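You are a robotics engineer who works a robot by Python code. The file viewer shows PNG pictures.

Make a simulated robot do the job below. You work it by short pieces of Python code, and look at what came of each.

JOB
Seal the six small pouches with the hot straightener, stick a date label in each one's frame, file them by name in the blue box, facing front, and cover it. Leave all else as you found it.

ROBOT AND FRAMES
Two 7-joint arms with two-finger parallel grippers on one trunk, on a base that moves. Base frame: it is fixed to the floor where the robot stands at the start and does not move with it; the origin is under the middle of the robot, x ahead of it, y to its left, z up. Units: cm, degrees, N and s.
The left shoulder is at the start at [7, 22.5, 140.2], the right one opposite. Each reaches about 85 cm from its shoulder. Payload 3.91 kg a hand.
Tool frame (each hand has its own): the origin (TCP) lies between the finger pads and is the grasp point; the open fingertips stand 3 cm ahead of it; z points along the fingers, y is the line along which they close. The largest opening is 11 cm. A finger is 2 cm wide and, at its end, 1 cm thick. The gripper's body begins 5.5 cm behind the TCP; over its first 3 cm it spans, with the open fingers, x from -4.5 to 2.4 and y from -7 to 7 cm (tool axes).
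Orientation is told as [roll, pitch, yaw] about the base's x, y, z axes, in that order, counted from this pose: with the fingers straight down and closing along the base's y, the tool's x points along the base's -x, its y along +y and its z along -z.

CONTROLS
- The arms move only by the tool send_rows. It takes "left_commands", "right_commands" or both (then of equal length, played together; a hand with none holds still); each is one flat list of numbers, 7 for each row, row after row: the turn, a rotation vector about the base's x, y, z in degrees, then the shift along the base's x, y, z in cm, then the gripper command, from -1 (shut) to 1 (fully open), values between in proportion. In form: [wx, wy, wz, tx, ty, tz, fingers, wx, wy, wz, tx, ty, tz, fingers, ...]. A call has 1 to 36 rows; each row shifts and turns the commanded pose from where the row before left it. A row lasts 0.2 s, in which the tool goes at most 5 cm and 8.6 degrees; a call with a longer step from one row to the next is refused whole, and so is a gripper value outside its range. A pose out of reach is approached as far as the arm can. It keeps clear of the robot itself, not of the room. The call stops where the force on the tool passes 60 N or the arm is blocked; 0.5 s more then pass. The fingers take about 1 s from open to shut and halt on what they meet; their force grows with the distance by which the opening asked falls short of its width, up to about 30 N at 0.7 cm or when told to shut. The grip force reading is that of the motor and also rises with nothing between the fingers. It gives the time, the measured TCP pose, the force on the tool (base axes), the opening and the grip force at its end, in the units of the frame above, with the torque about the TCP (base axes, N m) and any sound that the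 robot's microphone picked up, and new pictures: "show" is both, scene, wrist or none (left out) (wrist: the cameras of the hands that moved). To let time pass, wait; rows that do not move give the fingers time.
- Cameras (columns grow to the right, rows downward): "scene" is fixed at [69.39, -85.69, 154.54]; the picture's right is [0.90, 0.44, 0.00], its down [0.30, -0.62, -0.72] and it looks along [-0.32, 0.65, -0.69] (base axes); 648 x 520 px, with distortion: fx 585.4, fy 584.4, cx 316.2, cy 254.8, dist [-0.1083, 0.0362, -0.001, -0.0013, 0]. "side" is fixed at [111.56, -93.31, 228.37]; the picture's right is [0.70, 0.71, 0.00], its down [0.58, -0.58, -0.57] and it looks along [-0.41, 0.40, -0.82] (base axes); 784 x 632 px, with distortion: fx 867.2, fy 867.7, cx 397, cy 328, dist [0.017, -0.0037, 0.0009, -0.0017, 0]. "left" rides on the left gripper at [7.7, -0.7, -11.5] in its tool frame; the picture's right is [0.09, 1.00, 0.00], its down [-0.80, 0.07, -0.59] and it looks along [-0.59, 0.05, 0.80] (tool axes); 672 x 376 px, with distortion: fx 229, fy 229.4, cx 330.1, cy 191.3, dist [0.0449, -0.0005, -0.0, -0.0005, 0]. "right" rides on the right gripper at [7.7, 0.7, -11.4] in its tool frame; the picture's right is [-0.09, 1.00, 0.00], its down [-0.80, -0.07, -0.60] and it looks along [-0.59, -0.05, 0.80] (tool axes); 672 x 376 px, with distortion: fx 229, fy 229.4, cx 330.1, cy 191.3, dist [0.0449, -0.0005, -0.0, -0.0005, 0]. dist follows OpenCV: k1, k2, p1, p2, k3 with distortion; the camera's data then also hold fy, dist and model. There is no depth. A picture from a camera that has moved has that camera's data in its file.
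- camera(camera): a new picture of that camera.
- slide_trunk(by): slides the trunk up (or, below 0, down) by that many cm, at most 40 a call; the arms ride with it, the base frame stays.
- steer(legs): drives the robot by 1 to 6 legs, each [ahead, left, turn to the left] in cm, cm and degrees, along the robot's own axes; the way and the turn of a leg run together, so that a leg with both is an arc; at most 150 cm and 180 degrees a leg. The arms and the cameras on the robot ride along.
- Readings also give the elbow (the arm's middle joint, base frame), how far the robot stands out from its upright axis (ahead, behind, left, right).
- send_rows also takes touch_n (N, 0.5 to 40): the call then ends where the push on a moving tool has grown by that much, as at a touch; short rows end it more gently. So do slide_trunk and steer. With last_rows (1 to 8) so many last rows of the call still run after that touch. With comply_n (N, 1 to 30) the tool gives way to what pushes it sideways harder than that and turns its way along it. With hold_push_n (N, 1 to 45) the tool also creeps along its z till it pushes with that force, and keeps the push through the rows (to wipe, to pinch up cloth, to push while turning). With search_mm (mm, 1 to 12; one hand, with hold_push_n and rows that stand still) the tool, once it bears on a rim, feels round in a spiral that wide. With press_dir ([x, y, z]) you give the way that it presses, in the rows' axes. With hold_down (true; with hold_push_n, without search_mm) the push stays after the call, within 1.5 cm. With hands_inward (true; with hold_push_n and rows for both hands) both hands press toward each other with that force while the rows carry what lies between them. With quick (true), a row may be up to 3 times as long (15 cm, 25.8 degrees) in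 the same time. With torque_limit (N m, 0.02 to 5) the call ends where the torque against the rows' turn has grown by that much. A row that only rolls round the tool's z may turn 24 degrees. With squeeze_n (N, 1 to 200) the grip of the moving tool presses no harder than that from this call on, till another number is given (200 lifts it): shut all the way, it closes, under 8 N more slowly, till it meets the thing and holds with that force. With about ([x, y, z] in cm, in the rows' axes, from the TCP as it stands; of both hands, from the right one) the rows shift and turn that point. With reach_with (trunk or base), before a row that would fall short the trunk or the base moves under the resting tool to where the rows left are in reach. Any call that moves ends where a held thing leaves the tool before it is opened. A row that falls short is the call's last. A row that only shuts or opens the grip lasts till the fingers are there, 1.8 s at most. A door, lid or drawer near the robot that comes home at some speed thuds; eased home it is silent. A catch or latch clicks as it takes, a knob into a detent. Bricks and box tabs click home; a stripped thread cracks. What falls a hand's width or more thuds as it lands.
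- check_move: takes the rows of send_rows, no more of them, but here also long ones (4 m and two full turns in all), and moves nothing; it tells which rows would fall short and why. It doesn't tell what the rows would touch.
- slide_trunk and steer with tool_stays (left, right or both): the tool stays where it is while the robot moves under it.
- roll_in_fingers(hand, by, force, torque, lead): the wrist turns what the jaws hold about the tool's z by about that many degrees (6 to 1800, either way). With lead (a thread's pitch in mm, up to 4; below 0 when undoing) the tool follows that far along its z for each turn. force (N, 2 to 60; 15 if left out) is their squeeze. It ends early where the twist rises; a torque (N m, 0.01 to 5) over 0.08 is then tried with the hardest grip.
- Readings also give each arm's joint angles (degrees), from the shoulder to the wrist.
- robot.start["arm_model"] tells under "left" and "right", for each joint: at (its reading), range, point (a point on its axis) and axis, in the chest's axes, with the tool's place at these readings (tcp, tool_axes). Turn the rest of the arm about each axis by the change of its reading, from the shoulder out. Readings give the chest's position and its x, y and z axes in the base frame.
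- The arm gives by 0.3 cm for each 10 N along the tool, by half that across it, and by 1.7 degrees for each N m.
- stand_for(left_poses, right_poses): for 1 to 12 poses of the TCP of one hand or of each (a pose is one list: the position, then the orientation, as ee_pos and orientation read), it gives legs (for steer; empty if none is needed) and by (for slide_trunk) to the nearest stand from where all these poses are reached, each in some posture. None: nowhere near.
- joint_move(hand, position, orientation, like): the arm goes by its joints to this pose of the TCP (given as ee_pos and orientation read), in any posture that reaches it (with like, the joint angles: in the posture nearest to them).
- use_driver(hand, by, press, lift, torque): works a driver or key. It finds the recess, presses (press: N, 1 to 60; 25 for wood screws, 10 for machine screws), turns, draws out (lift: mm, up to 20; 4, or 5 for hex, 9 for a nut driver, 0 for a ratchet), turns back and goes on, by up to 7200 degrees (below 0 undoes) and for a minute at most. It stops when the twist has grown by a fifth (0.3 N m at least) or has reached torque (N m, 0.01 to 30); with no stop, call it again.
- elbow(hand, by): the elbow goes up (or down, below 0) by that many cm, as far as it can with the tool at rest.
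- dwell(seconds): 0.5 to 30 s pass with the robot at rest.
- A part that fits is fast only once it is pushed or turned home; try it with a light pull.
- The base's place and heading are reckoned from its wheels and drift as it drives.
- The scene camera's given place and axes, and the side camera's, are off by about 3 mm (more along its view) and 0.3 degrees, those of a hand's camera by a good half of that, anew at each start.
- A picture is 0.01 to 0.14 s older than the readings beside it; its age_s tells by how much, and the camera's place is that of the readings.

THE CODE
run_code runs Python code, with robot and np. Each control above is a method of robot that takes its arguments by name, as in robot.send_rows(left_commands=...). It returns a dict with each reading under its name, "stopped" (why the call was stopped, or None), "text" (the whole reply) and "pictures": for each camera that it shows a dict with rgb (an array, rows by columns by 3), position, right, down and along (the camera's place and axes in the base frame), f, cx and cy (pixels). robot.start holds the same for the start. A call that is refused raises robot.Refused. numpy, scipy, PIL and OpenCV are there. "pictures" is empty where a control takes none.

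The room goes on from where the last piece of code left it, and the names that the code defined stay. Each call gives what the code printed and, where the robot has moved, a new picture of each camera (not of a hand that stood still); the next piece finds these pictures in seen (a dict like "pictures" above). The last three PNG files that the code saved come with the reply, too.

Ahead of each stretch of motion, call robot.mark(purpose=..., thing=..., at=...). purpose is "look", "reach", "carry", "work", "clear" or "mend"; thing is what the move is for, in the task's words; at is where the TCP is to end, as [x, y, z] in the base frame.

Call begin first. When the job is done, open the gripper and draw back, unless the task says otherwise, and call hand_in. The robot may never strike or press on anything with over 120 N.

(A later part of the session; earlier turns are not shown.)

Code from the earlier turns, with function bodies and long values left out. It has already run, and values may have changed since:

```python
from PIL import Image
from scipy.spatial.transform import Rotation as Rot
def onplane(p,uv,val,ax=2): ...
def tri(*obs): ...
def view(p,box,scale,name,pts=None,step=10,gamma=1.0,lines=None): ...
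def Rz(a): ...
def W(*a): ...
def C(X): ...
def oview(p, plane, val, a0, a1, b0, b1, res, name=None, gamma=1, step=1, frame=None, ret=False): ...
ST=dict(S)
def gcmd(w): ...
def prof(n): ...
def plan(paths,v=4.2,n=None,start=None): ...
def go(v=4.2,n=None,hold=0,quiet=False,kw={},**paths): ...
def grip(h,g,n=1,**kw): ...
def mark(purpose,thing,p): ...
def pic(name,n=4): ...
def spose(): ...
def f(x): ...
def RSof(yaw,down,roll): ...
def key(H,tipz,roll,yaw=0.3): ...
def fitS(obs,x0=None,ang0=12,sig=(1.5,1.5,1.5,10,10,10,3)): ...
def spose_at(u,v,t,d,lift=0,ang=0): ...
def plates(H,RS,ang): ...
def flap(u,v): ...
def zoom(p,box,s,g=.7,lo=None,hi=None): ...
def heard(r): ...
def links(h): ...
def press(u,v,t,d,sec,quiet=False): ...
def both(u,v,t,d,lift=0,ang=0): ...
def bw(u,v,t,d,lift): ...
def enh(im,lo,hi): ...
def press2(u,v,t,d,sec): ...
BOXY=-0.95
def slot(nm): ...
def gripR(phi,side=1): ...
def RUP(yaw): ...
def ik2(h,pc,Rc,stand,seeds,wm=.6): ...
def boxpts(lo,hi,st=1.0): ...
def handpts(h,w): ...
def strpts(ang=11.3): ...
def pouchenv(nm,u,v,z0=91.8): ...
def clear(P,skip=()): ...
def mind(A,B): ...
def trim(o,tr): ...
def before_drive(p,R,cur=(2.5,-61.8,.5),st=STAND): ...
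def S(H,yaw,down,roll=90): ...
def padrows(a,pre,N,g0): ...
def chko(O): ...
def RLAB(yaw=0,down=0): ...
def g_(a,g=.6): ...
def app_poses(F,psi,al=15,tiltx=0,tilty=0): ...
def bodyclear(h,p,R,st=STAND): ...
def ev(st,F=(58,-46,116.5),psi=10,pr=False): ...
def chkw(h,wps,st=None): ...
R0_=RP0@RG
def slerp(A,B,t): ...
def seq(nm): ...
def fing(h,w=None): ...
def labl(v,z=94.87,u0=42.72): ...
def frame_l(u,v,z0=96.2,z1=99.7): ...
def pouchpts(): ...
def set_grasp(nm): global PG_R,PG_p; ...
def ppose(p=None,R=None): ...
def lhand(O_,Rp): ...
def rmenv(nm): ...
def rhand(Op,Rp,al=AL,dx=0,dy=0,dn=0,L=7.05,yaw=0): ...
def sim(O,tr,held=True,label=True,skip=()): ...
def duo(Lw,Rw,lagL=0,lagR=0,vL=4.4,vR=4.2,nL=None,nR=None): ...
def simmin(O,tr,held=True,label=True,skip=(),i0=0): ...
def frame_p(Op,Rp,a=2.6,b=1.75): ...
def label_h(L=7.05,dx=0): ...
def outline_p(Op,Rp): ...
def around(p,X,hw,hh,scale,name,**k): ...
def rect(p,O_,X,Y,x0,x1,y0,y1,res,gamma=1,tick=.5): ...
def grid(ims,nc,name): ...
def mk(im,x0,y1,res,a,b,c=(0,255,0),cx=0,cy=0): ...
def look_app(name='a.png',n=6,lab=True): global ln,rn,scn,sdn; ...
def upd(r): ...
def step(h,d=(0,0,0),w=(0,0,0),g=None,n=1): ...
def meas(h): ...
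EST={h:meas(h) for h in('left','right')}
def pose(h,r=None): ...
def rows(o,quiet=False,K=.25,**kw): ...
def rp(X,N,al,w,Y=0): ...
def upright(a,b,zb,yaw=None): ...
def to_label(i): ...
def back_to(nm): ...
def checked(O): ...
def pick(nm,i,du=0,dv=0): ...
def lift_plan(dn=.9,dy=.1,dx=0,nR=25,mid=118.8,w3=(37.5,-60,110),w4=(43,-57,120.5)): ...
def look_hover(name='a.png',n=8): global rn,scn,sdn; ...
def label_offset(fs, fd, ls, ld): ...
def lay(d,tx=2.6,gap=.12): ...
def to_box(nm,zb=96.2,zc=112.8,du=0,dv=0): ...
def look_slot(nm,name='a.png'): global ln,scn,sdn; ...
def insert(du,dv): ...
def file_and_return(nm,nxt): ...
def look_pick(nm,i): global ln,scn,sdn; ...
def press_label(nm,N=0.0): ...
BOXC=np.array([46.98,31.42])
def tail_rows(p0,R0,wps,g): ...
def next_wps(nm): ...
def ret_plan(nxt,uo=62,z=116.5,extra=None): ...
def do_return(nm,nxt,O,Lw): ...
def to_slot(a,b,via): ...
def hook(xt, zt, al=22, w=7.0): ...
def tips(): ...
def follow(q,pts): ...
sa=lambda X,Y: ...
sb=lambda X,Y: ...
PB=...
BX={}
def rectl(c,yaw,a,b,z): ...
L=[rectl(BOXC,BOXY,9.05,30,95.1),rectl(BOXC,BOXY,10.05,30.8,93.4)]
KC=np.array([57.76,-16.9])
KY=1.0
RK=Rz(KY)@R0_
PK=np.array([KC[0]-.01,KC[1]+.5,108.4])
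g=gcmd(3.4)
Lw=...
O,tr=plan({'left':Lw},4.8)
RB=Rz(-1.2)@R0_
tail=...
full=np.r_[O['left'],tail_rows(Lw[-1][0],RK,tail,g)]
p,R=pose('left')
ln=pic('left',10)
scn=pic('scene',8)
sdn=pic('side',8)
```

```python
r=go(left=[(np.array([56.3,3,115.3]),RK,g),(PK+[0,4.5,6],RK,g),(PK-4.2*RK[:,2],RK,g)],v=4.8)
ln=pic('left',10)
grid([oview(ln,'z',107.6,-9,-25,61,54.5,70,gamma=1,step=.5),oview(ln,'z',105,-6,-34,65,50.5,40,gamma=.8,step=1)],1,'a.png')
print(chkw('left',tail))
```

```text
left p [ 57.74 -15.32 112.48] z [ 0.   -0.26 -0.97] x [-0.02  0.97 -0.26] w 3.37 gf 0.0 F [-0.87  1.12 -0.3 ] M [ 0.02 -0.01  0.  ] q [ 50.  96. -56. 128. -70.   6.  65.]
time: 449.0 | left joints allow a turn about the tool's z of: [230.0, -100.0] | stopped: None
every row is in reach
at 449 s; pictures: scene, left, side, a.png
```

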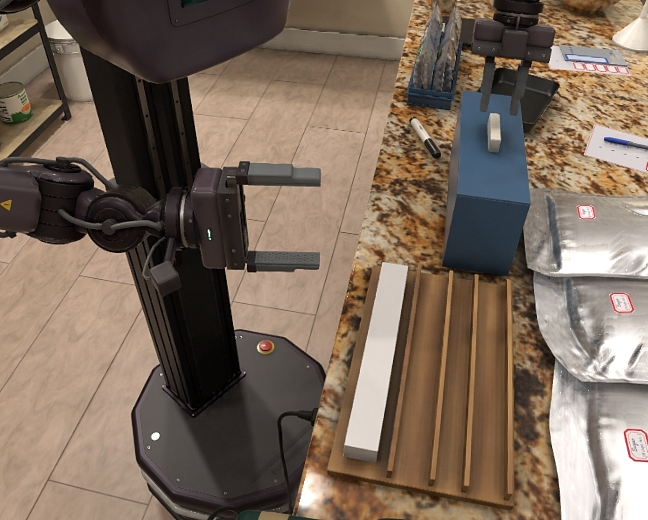

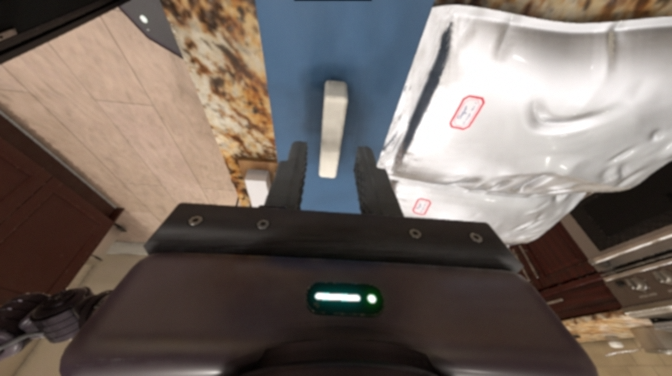

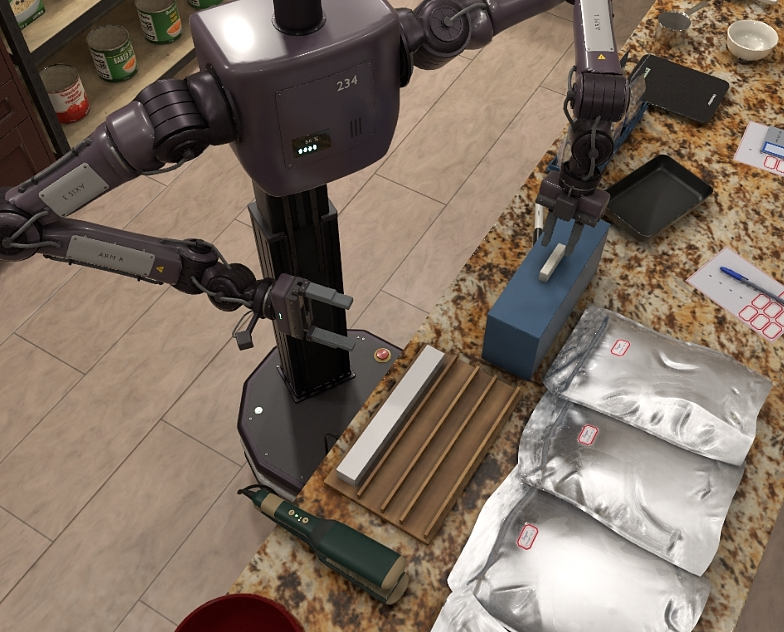

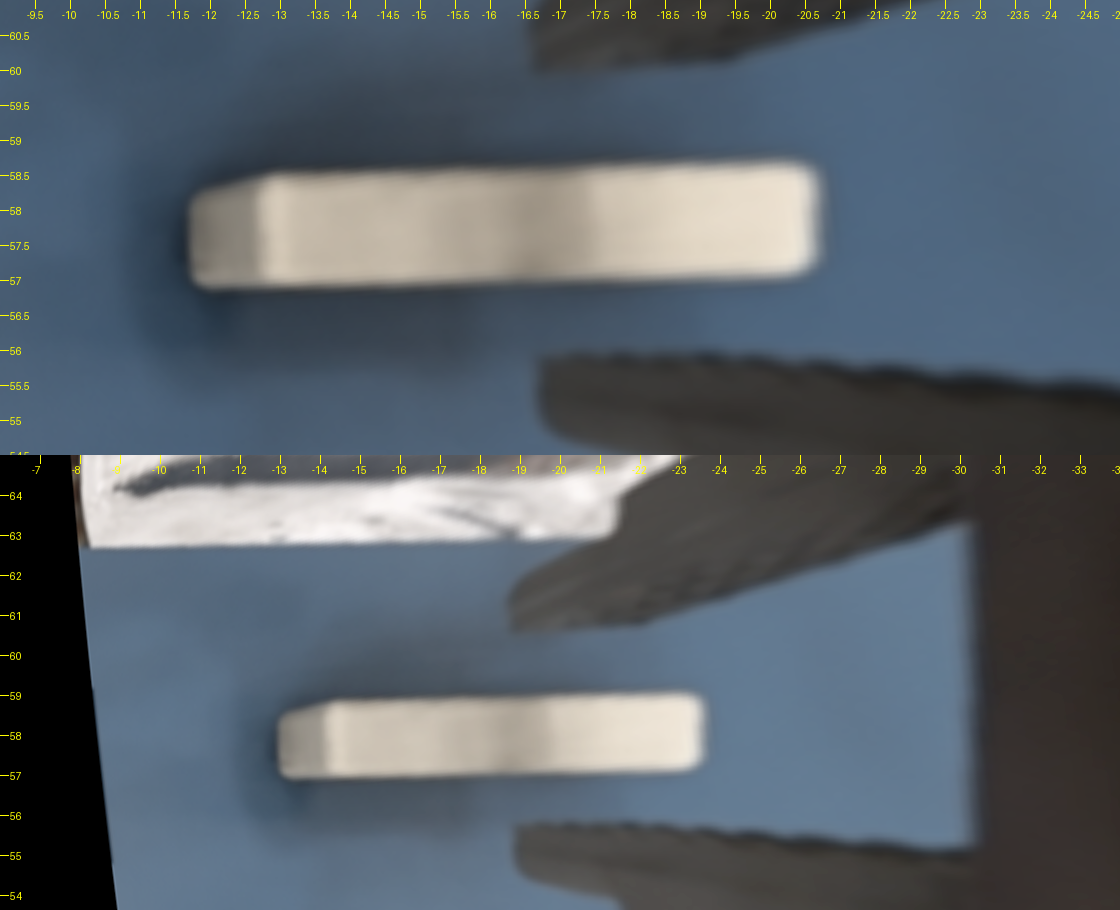

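```python
KC=np.array([57.8,-16.72]);KY=1.2;RK=Rz(KY)@R0_;PK=np.array([KC[0]-.01,KC[1]+.5,108.4])
mark('reach','knob of the blue cover',PK)
r=go(left=[(PK,RK,gcmd(2.8))],n=4,quiet=True);assert not r['stopped']
r=rows({'left':step('left',g=-1)})
p,R=pose('left');CG_R=R.T@Rz(KY);CG_p=R.T@(np.r_[KC,90.9]-p)   # cover frame (bottom centre) in the tool
def cpose(p=None,R=None):
    if p is None: p,R=pose('left')
    return p+R@CG_p,R@CG_R
def chand(c,yaw):
    R=Rz(yaw)@CG_R.T;return np.array(c,float)-R@CG_p,R
ln=pic('left',6);ln_knob=ln;view(ln,(200,0,460,215),3,'a.png')
rmenv('cover') if False else None
wps=[chand((57.8,-16.7,93.5),KY),chand((57.7,-13,98.5),KY),chand((57.3,0,105),0),chand((55.5,15,109.3),-1.2),chand((49.5,28,109.8),-1.2),chand((47.1,31.7,109.4),-1.2),chand((46.98,31.8,108.5),-1.2)]
O,tr=plan({'left':[(p,R,-1) for p,R in wps]},4.0);ok=checked(O)
cp=np.array([[x,y,z] for x in np.linspace(-5.05,5.05,7) for y in np.linspace(-15.3,15.3,21) for z in (0,3,7)])
print([clear(cp@cpose(p,R)[1].T+cpose(p,R)[0],('cover','knob','counter')) for p,R in zip(*tr['left'])])
```

```text
left p [ 57.85 -16.19 108.45] z [ 0.   -0.26 -0.97] x [-0.02  0.97 -0.26] w 1.6 gf 30.6 F [0.75 0.13 0.3 ] M [ 0.   -0.08  0.05] q [ 46.  92. -59. 126. -65.   0.  63.]
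time: 451.2 | left joints allow a turn about the tool's z of: [230.0, -100.0] | stopped: None
18 every row is in reach
[(1.4, 'marker'), (1.4, 'marker'), (1.9, 'marker'), (2.9, 'bags'), (3.3, 'bags'), (4.6, 'bags'), (6.0, 'bags'), (4.1, 'RICE_w'), (3.1, 'RICE_f'), (2.8, 'RICE_f'), (2.5, 'RICE_f'), (2.4, 'RICE_f'), (2.1, 'RICE_f'), (2.1, 'SALT_f'), (2.2, 'RICE_f'), (2.3, 'BEANS_f'), (2.2, 'BEANS_f'), (2.0, 'SALT_f'), (1.0, 'BEANS_f')]
at 451 s; pictures: scene, left, side, a.png
```

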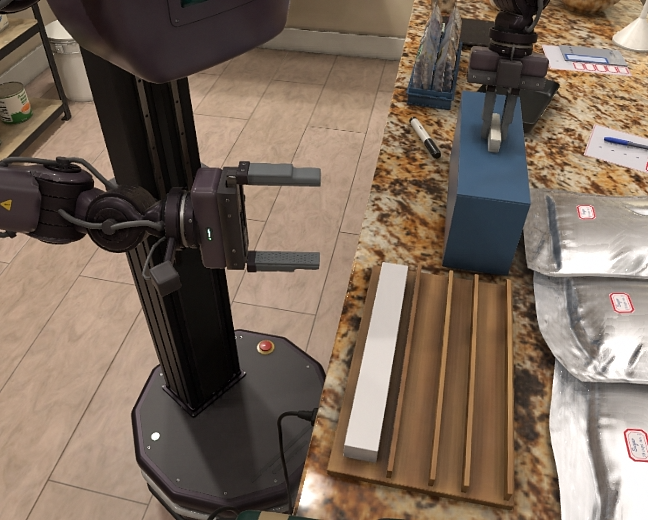

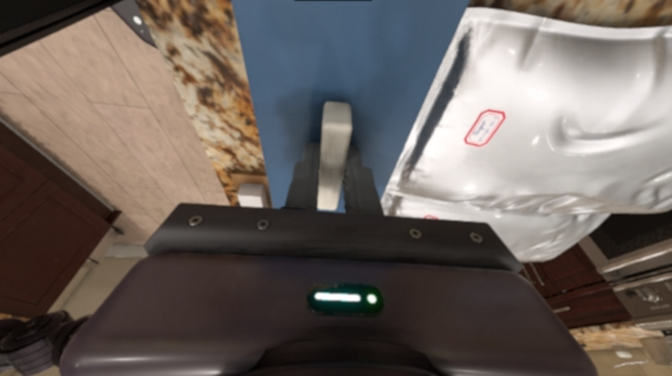

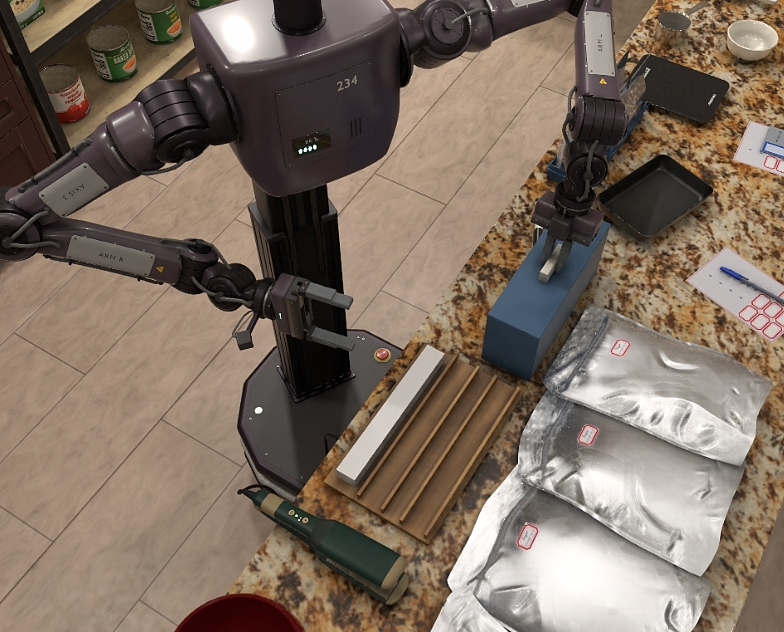

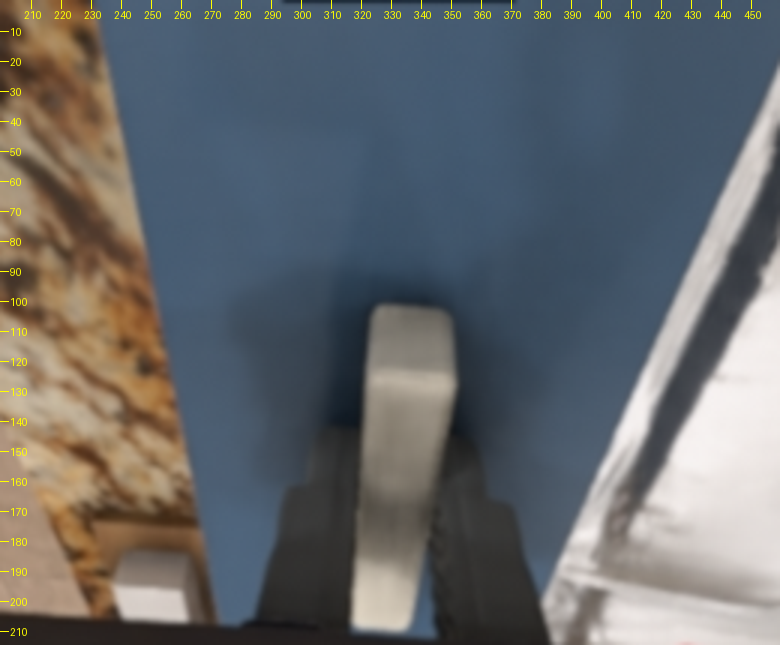

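```python
CG_p[1]=0;print(CG_p)
wps=[chand((57.85,-16.7,93.5),KY),chand((57.7,-13,98.5),KY),chand((57.3,0,105),0),chand((55.5,15,109.4),-1.2),chand((49.5,28,110),-1.2),chand((47.1,31.7,109.5),-1.2),chand((46.98,31.8,108.5),-1.2)]
O,tr=plan({'left':[(p,R,-1) for p,R in wps]},3.7);assert checked(O)
mark('carry','blue cover over the box',wps[-1][0])
r=rows(O)
def cover_lines():
    c,R=cpose();f=lambda z:[W(c+R@[i*5.035,j*15.3,z]) for i,j in((-1,-1),(1,-1),(1,1),(-1,1),(-1,-1))]
    return [f(0),f(14.1)]
def look_cover(lines=True):
    global ln,scn,sdn
    ln=pic('left',6);scn=pic('scene',12);sdn=pic('side',12);L=cover_lines() if lines else None
    view(scn,(395,0,485,120),8,'a.png',gamma=.7,step=5,lines=L);view(sdn,(535,20,685,200),5.5,'b.png',gamma=.7,lines=L)
    print('cover',cpose()[0],'knob shift px',np.abs(ln['rgb'][95:210,315:355].astype(float)-ln_knob['rgb'][95:210,315:355]).mean())
look_cover();view(ln,(200,0,460,215),3,'c.png')
```

```text
[ 4.04  0.   17.09]
19 every row is in reach
left p [ 57.78  -5.58 119.93] z [-0.   -0.26 -0.97] x [-0.01  0.97 -0.26] w 0.01 gf 23.4 F [-0.1   0.43  0.3 ] M [-0.01  0.01  0.03] q [ 52. 118. -52. 128. -71.  25.  50.]
time: 453.1 | left joints allow a turn about the tool's z of: [230.0, -120.0] | stopped in row 8 (left hand): the held thing left the tool; the commanded pose is now the measured one | stopped: stopped in row 8 (left hand): the held thing left the tool; the commanded pose is now the measured one
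cover [ 57.69  -6.07 102.37] knob shift px 49.25971014492754
at 453 s; pictures: scene, left, side, a.png, b.png, c.png
```

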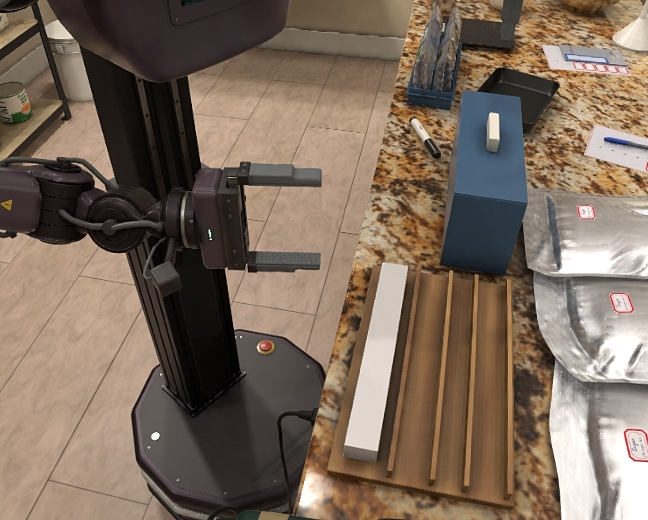

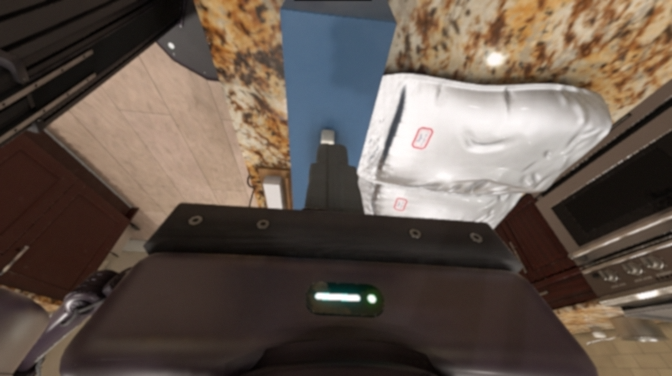

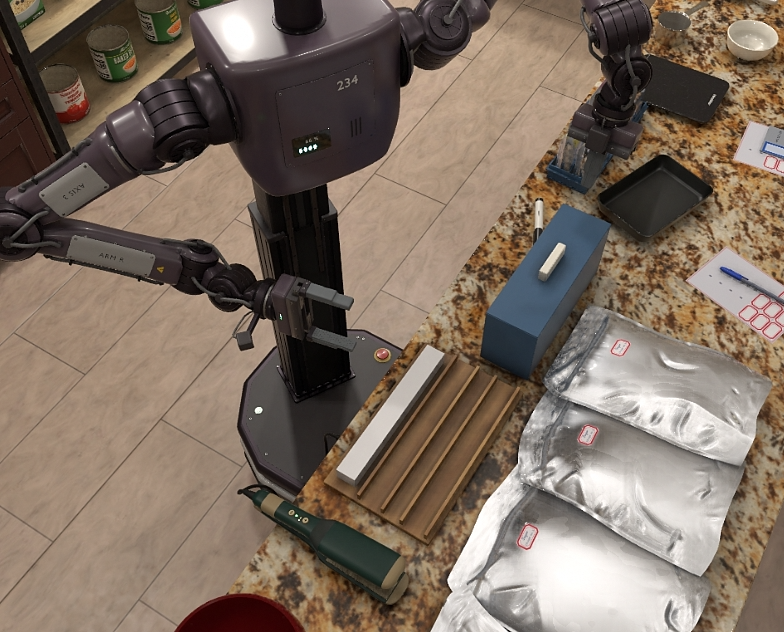

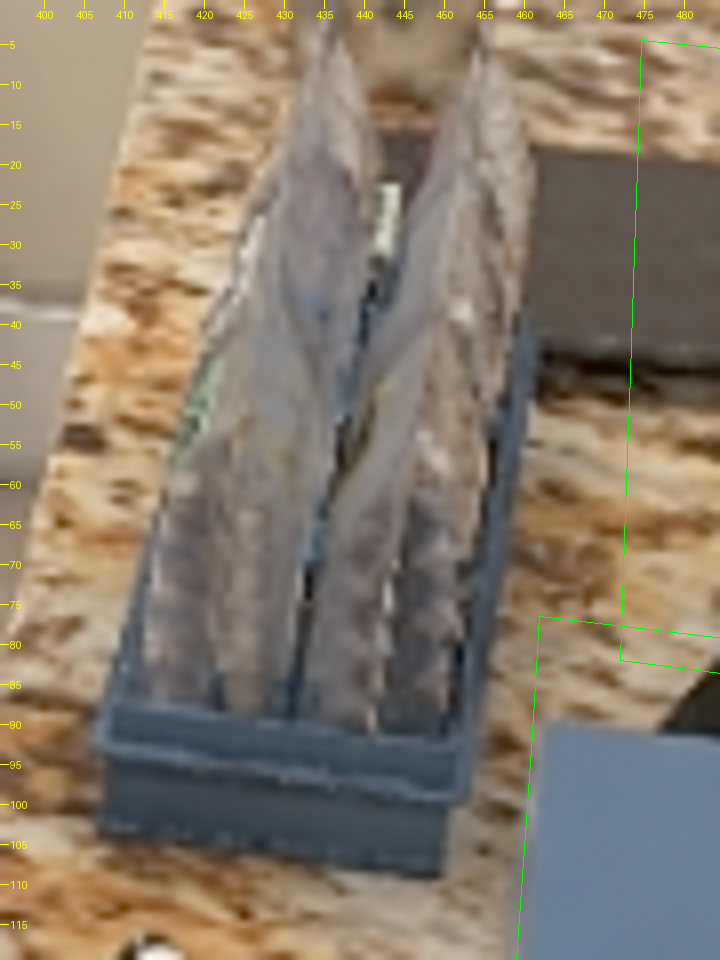

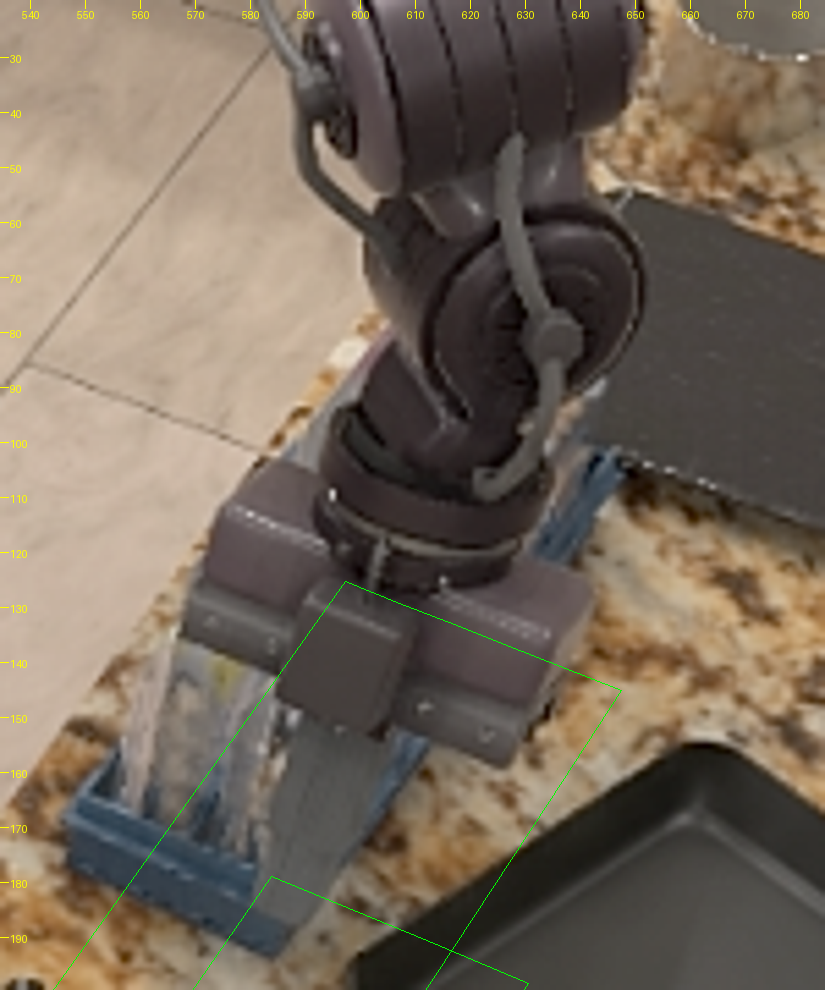

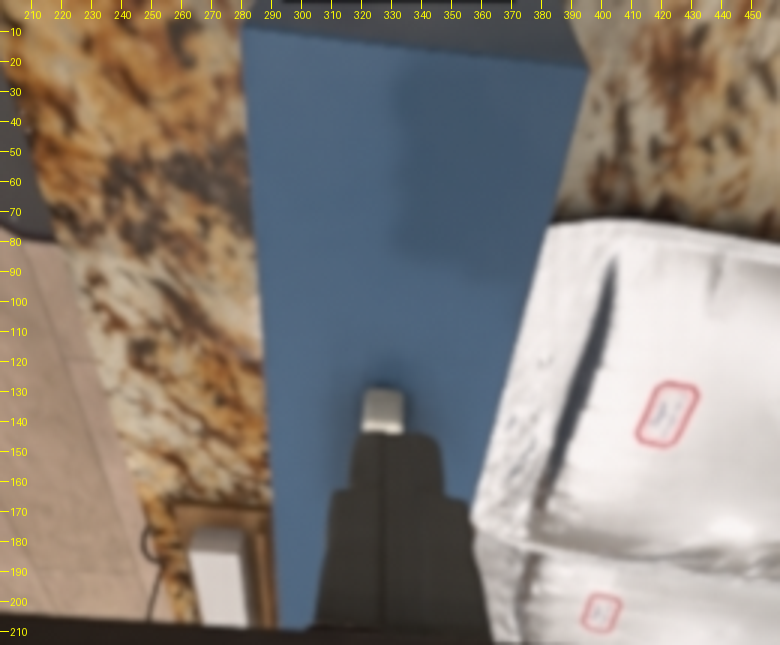

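```python
print(r['text'])
view(scn,(430,80,545,285),5,'a.png');view(sdn,(470,195,625,390),5.5,'b.png')
oview(ln,'z',105,1,-21,65,50.5,50,'c.png',gamma=.8,step=1)
```

```text
time: 453.1
left_ee_pos: [58.0, 7.49, 119.99]
left_orientation: [-0.3, -14.9, -76.6]
left_ft_force: [-0.2, 0.4, 0.3]
left_moment: [-0.01, 0.01, 0.03]
left_grip_width: 0.01
left_gripper_force: 23.4
left_joint angles: [52.3, 117.7, -52.0, 127.5, -70.6, 25.4, 50.4]
left_elbow: [28.94, 24.43, 148.93]
right_ee_pos: [46.31, -42.94, 112.98]
right_orientation: [-89.6, -0.3, 114.5]
right_ft_force: [-0.9, 0.1, 0.0]
right_moment: [0.0, -0.02, 0.03]
right_grip_width: 10.98
right_gripper_force: 0.0
right_joint angles: [-21.8, 68.8, -50.7, 134.1, 34.7, 12.3, -62.9]
right_elbow: [6.07, -72.89, 128.11]
left joints allow a turn about the tool's z of: [230.0, -120.0]
trunk travel left (down, up): [-89.6, 4.4]
robot x, y, heading: [16.71, -23.81, -16.4]
stands out: [36.7, 26.5, 56.8, 57.2]
chest position: [17.16, -23.94, 139.96]
chest axes: [[0.9587, -0.2843, -0.0027], [0.2843, 0.9587, -0.0007], [0.0027, -0.0001, 1.0]]
stopped in row 8 (left hand): the held thing left the tool; the commanded pose is now the measured one
at 453 s; pictures: a.png, b.png, c.png
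```

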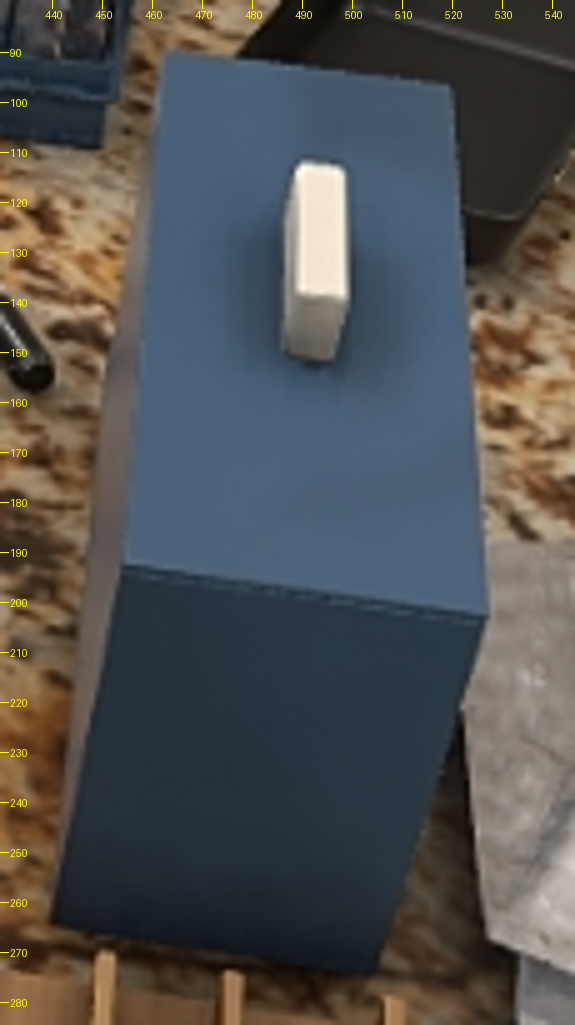

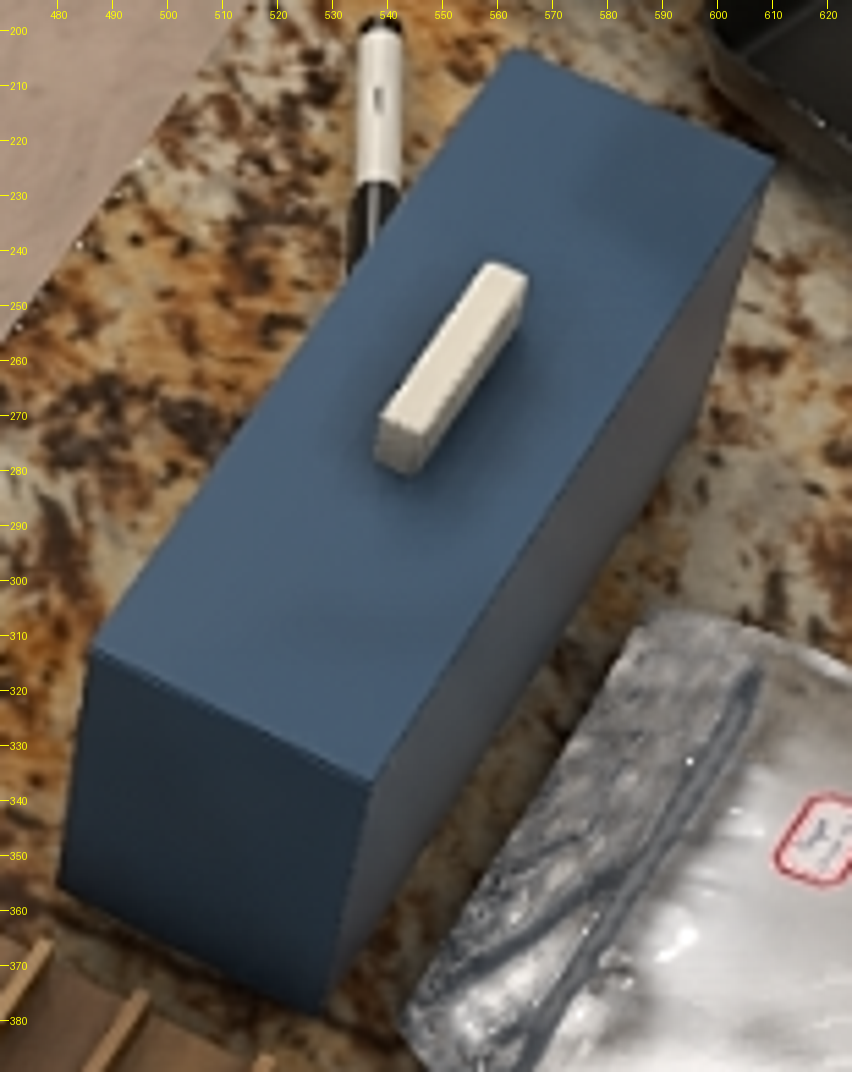

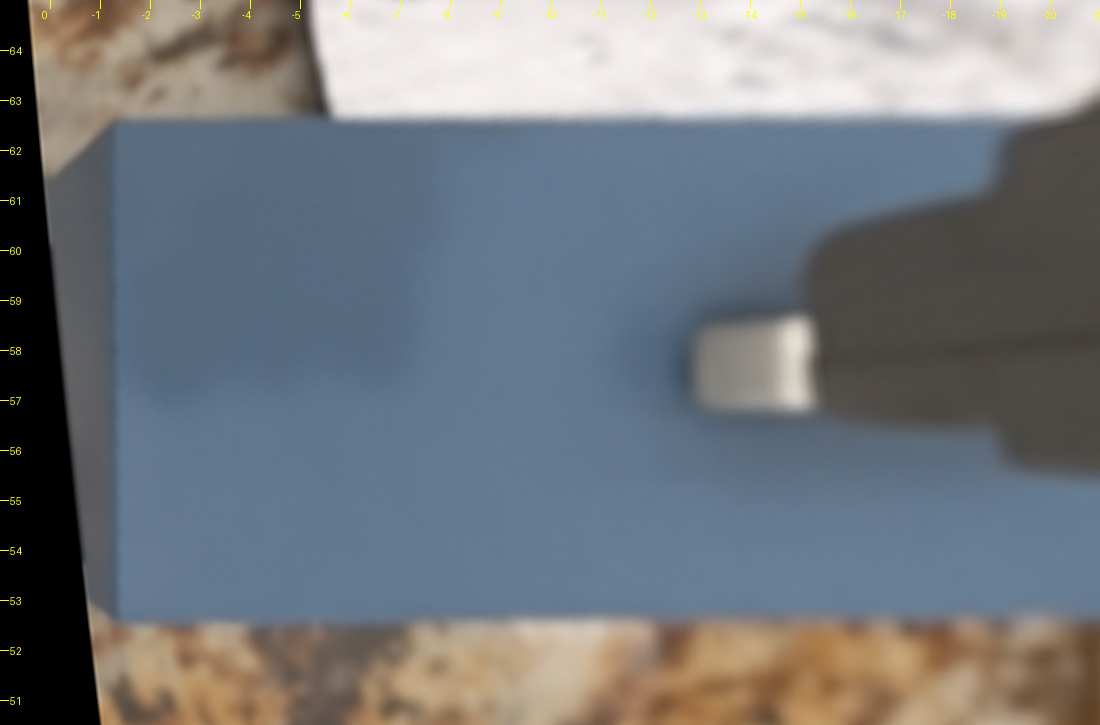

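```python
KC=np.array([57.62,-16.62]);KY=.2
print(R0_)
def Rtilt(t,yaw=0): return Rz(yaw)@Rot.from_euler('x',15-t,degrees=True).as_matrix()@R0_
print(Rtilt(0))
for t in (0,5,10):
    RK=Rtilt(t,KY);RB=Rtilt(t,-1.2);PK=np.array([KC[0],KC[1],108.2])
    w=[(PK+[0,2,5],RK),(PK,RK),(PK+[0,0,6],RK),((57.5,0,122),RK),((56,16,126.5),RB),((49.5,28,127),RB),((47,31.8,126.5),RB),((47,31.8,118),RB),((47,31.8,110.8),RB)]
    print(t,chkw('left',w))
```

```text
[[ 0.    1.    0.  ]
 [ 0.97  0.   -0.26]
 [-0.26  0.   -0.97]]
[[ 0.  1.  0.]
 [ 1.  0.  0.]
 [ 0.  0. -1.]]
0 every row is in reach
5 every row is in reach
10 every row is in reach
at 453 s; pictures: scene, side
```

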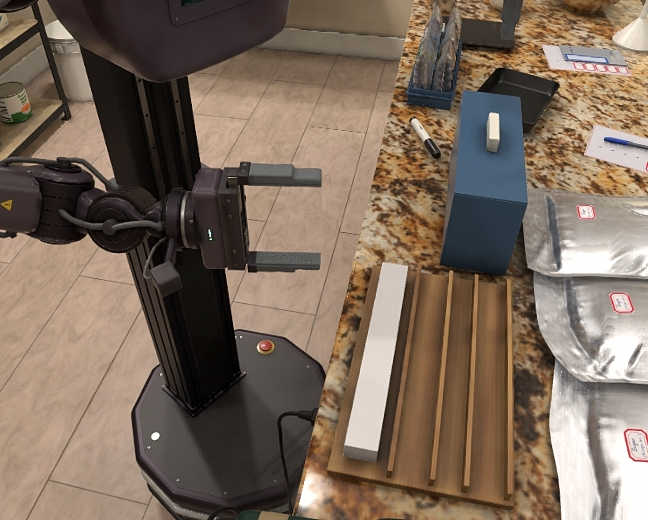

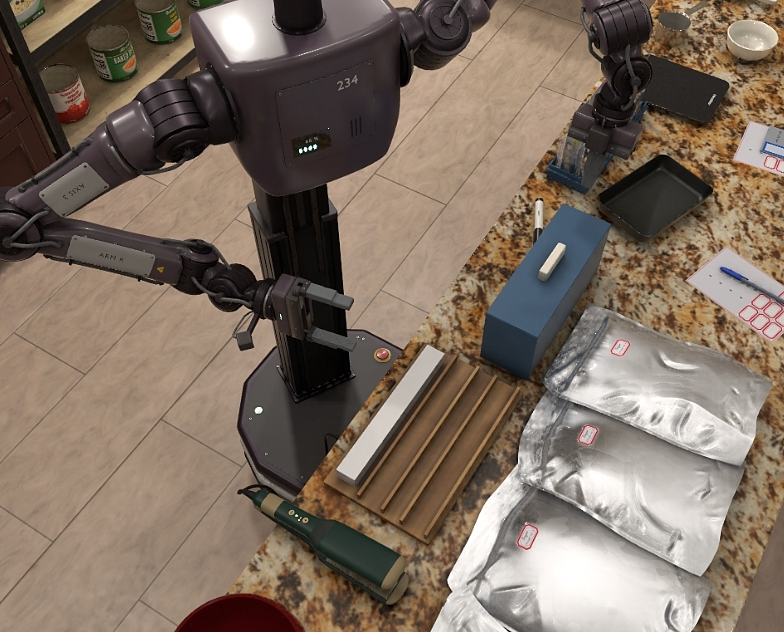

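```python
RK=Rtilt(0,KY);PK=np.array([KC[0],KC[1],108.12])
mark('mend','grip the knob of the blue cover anew',PK)
O,tr=plan({'left':[(PK+[0,5,8.5],slerp(R0_,RK,.6),gcmd(3.4)),(PK+[0,.5,4.6],RK,gcmd(3.4)),(PK+[0,0,3.2],RK,gcmd(3.4))]},4.0)
O['left'][:,6]=gcmd(3.4);assert checked(O)
r=rows(O);assert ST['left_grip_width']>3.2
ln=pic('left',8);oview(ln,'z',107.6,-9,-25,61,54.5,70,'a.png',gamma=1,step=.5)
```

```text
6 every row is in reach
left p [ 57.56 -16.59 111.36] z [ 0. -0. -1.] x [-0.  1. -0.] w 3.4 gf 0.1 F [ 0.21 -0.87 -0.2 ] M [0.   0.   0.01] q [-33. 116.  18. 129. -63.   6.  81.]
time: 455.4 | left joints allow a turn about the tool's z of: [260.0, -90.0] | stopped: None
at 455 s; pictures: scene, left, side, a.png
```

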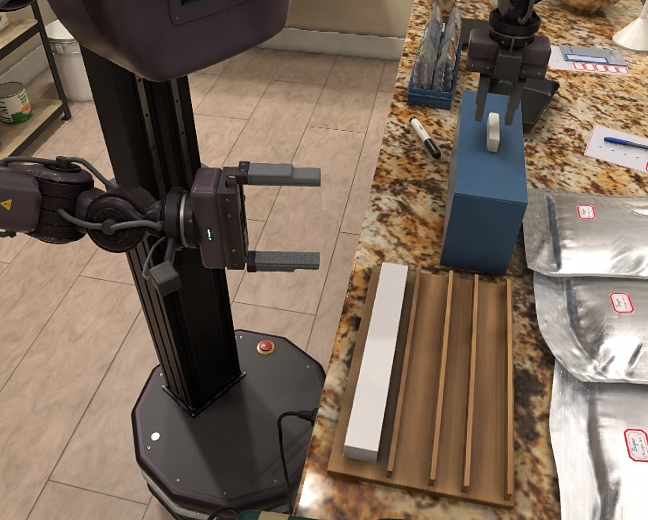

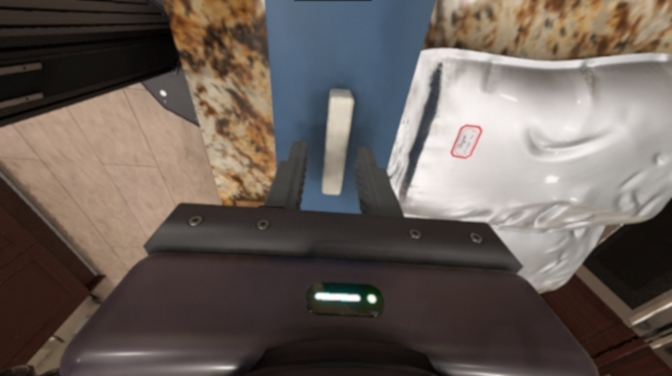

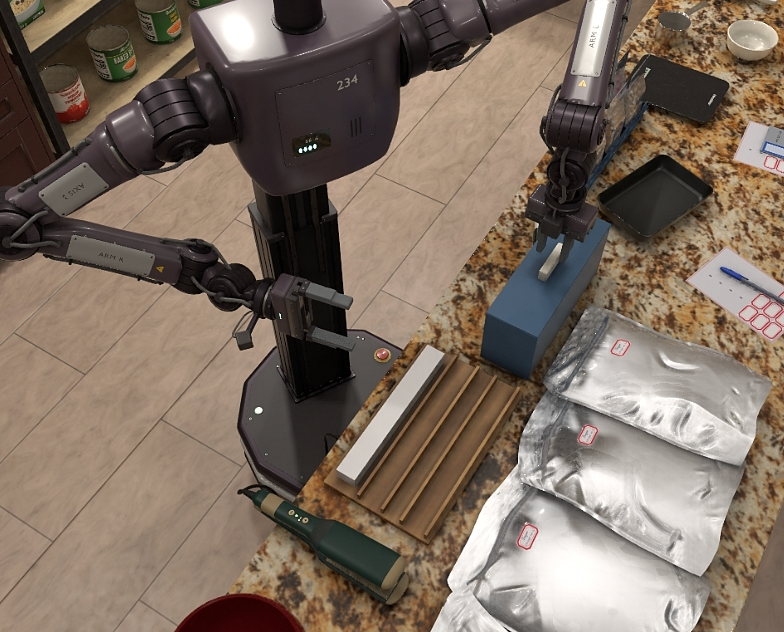

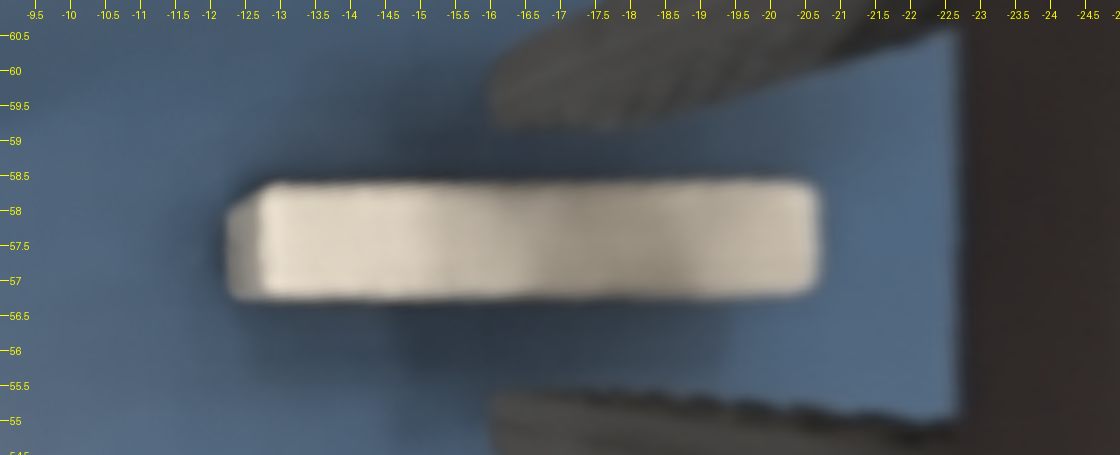

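```python
print(EST['left'][0],meas('left')[0],ST['left_ee_pos'],ST['left_orientation'])
p,R=pose('left');print(R.T@(C(np.array(ln['position']))-p))
def tool_xy(px,z): # point on plane z in tool coordinates, by the nominal camera mount
    X=C(onplane(ln,np.array(px,float),z));return X
RB=Rtilt(0,-1.2)
w=[(PK,RK),(PK+[0,0,6],RK),((57.5,0,122),RK),((56,16,126.5),RB),((49.5,28,127),RB),((47,31.8,126.5),RB),((47,31.8,118),RB),((47,31.8,110.8),RB)]
print(chkw('left',w))
view(ln,(270,70,400,215),6,'a.png',lines=fing('left'))
```

```text
[ 60.23  -3.29 111.42] [ 60.04  -3.23 111.53] [60.04, -3.23, 111.53] [0.2, -0.3, -76.9]
[  7.85  -1.26 -11.84]
every row is in reach
at 455 s; pictures: scene, side, a.png
```

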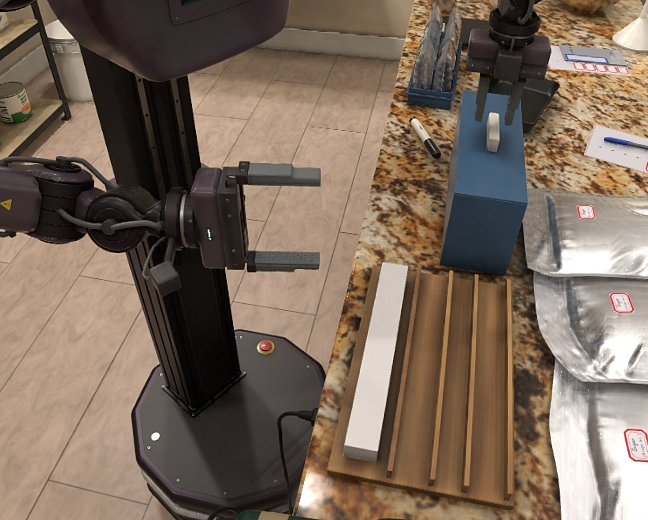

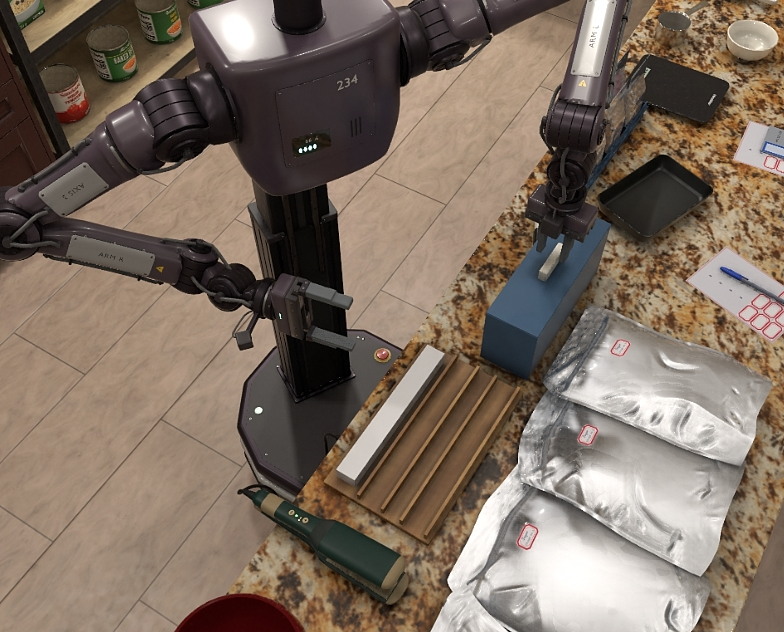

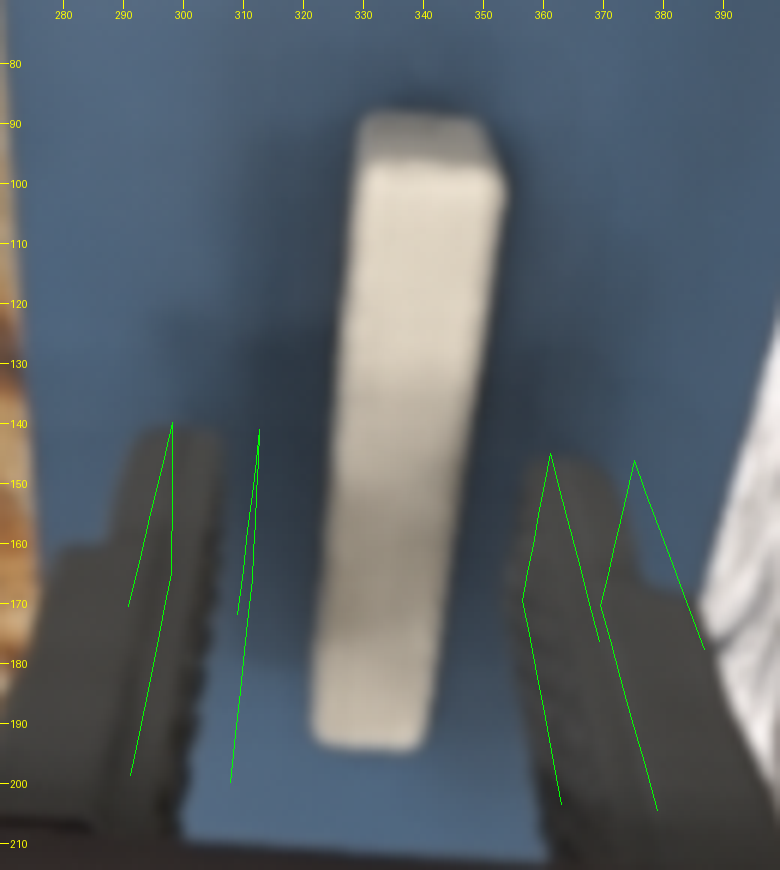

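```python
EST['left']=meas('left');KC=np.array([57.6,-16.7]);KY=.2;RK=Rtilt(0,KY);PK=np.r_[KC,108.12]
r=go(left=[(PK,RK,gcmd(2.8))],n=5,kw=dict(touch_n=5))
r=rows({'left':step('left',g=-1)})
p,R=pose('left');CG_R=R.T@Rz(KY);CG_p=R.T@(np.r_[KC,90.9]-p);CG_p[1]=0
ln_knob=pic('left',6)
mark('carry','blue cover, lift off the counter',PK+[0,0,.8])
r=rows({'left':step('left',(0,0,.8),n=4)},touch_n=20)
r=upd(robot.dwell(seconds=1.0));print(ST['left_mean force'],ST['left_moment'],ST['left_grip_width'],ST['left_gripper_force'])
ln=pic('left',6);scn=pic('scene',6)
grid([Image.fromarray(x['rgb'][70:215,270:400]).resize((520,580),Image.BICUBIC) for x in(ln_knob,ln)],2,'a.png')
view(scn,(430,80,545,285),5,'b.png')
```

```text
left p [ 57.72 -16.68 108.27] z [-0.  0. -1.] x [-0.  1.  0.] w 2.81 gf 0.1 F [ 0.97 -0.22 -0.3 ] M [ 0.06 -0.04  0.01] q [-41. 118.  19. 126. -58.   3.  81.]
time: 457.9 | left joints allow a turn about the tool's z of: [260.0, -90.0] | stopped in row 5 (left hand): the force on the tool changed by as much as was asked; the commanded pose now lies on the row's line, as far along as the tool got | stopped: stopped in row 5 (left hand): the force on the tool changed by as much as was asked; the commanded pose now lies on the row's line, as far along as the tool got
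left p [ 57.72 -16.69 108.26] z [-0.  0. -1.] x [-0.01  1.    0.  ] w 1.55 gf 29.7 F [ 0.04 -0.73  3.1 ] M [0.46 0.02 0.05] q [-41. 118.  19. 126. -57.   3.  81.]
time: 458.4 | left joints allow a turn about the tool's z of: [260.0, -90.0] | stopped: None
left p [ 57.67 -16.7  109.06] z [-0.  0. -1.] x [-0.01  1.    0.  ] w 1.55 gf 29.7 F [ 0.85  0.11 -2.8 ] M [ 0.01 -0.01 -0.01] q [-39. 118.  19. 127. -59.   4.  81.]
time: 459.6 | left joints allow a turn about the tool's z of: [260.0, -90.0] | stopped: None
[0.11, -0.18, -2.2] [0.01, -0.03, 0.0] 1.55 29.8
at 461 s; pictures: scene, left, side, a.png, b.png
```

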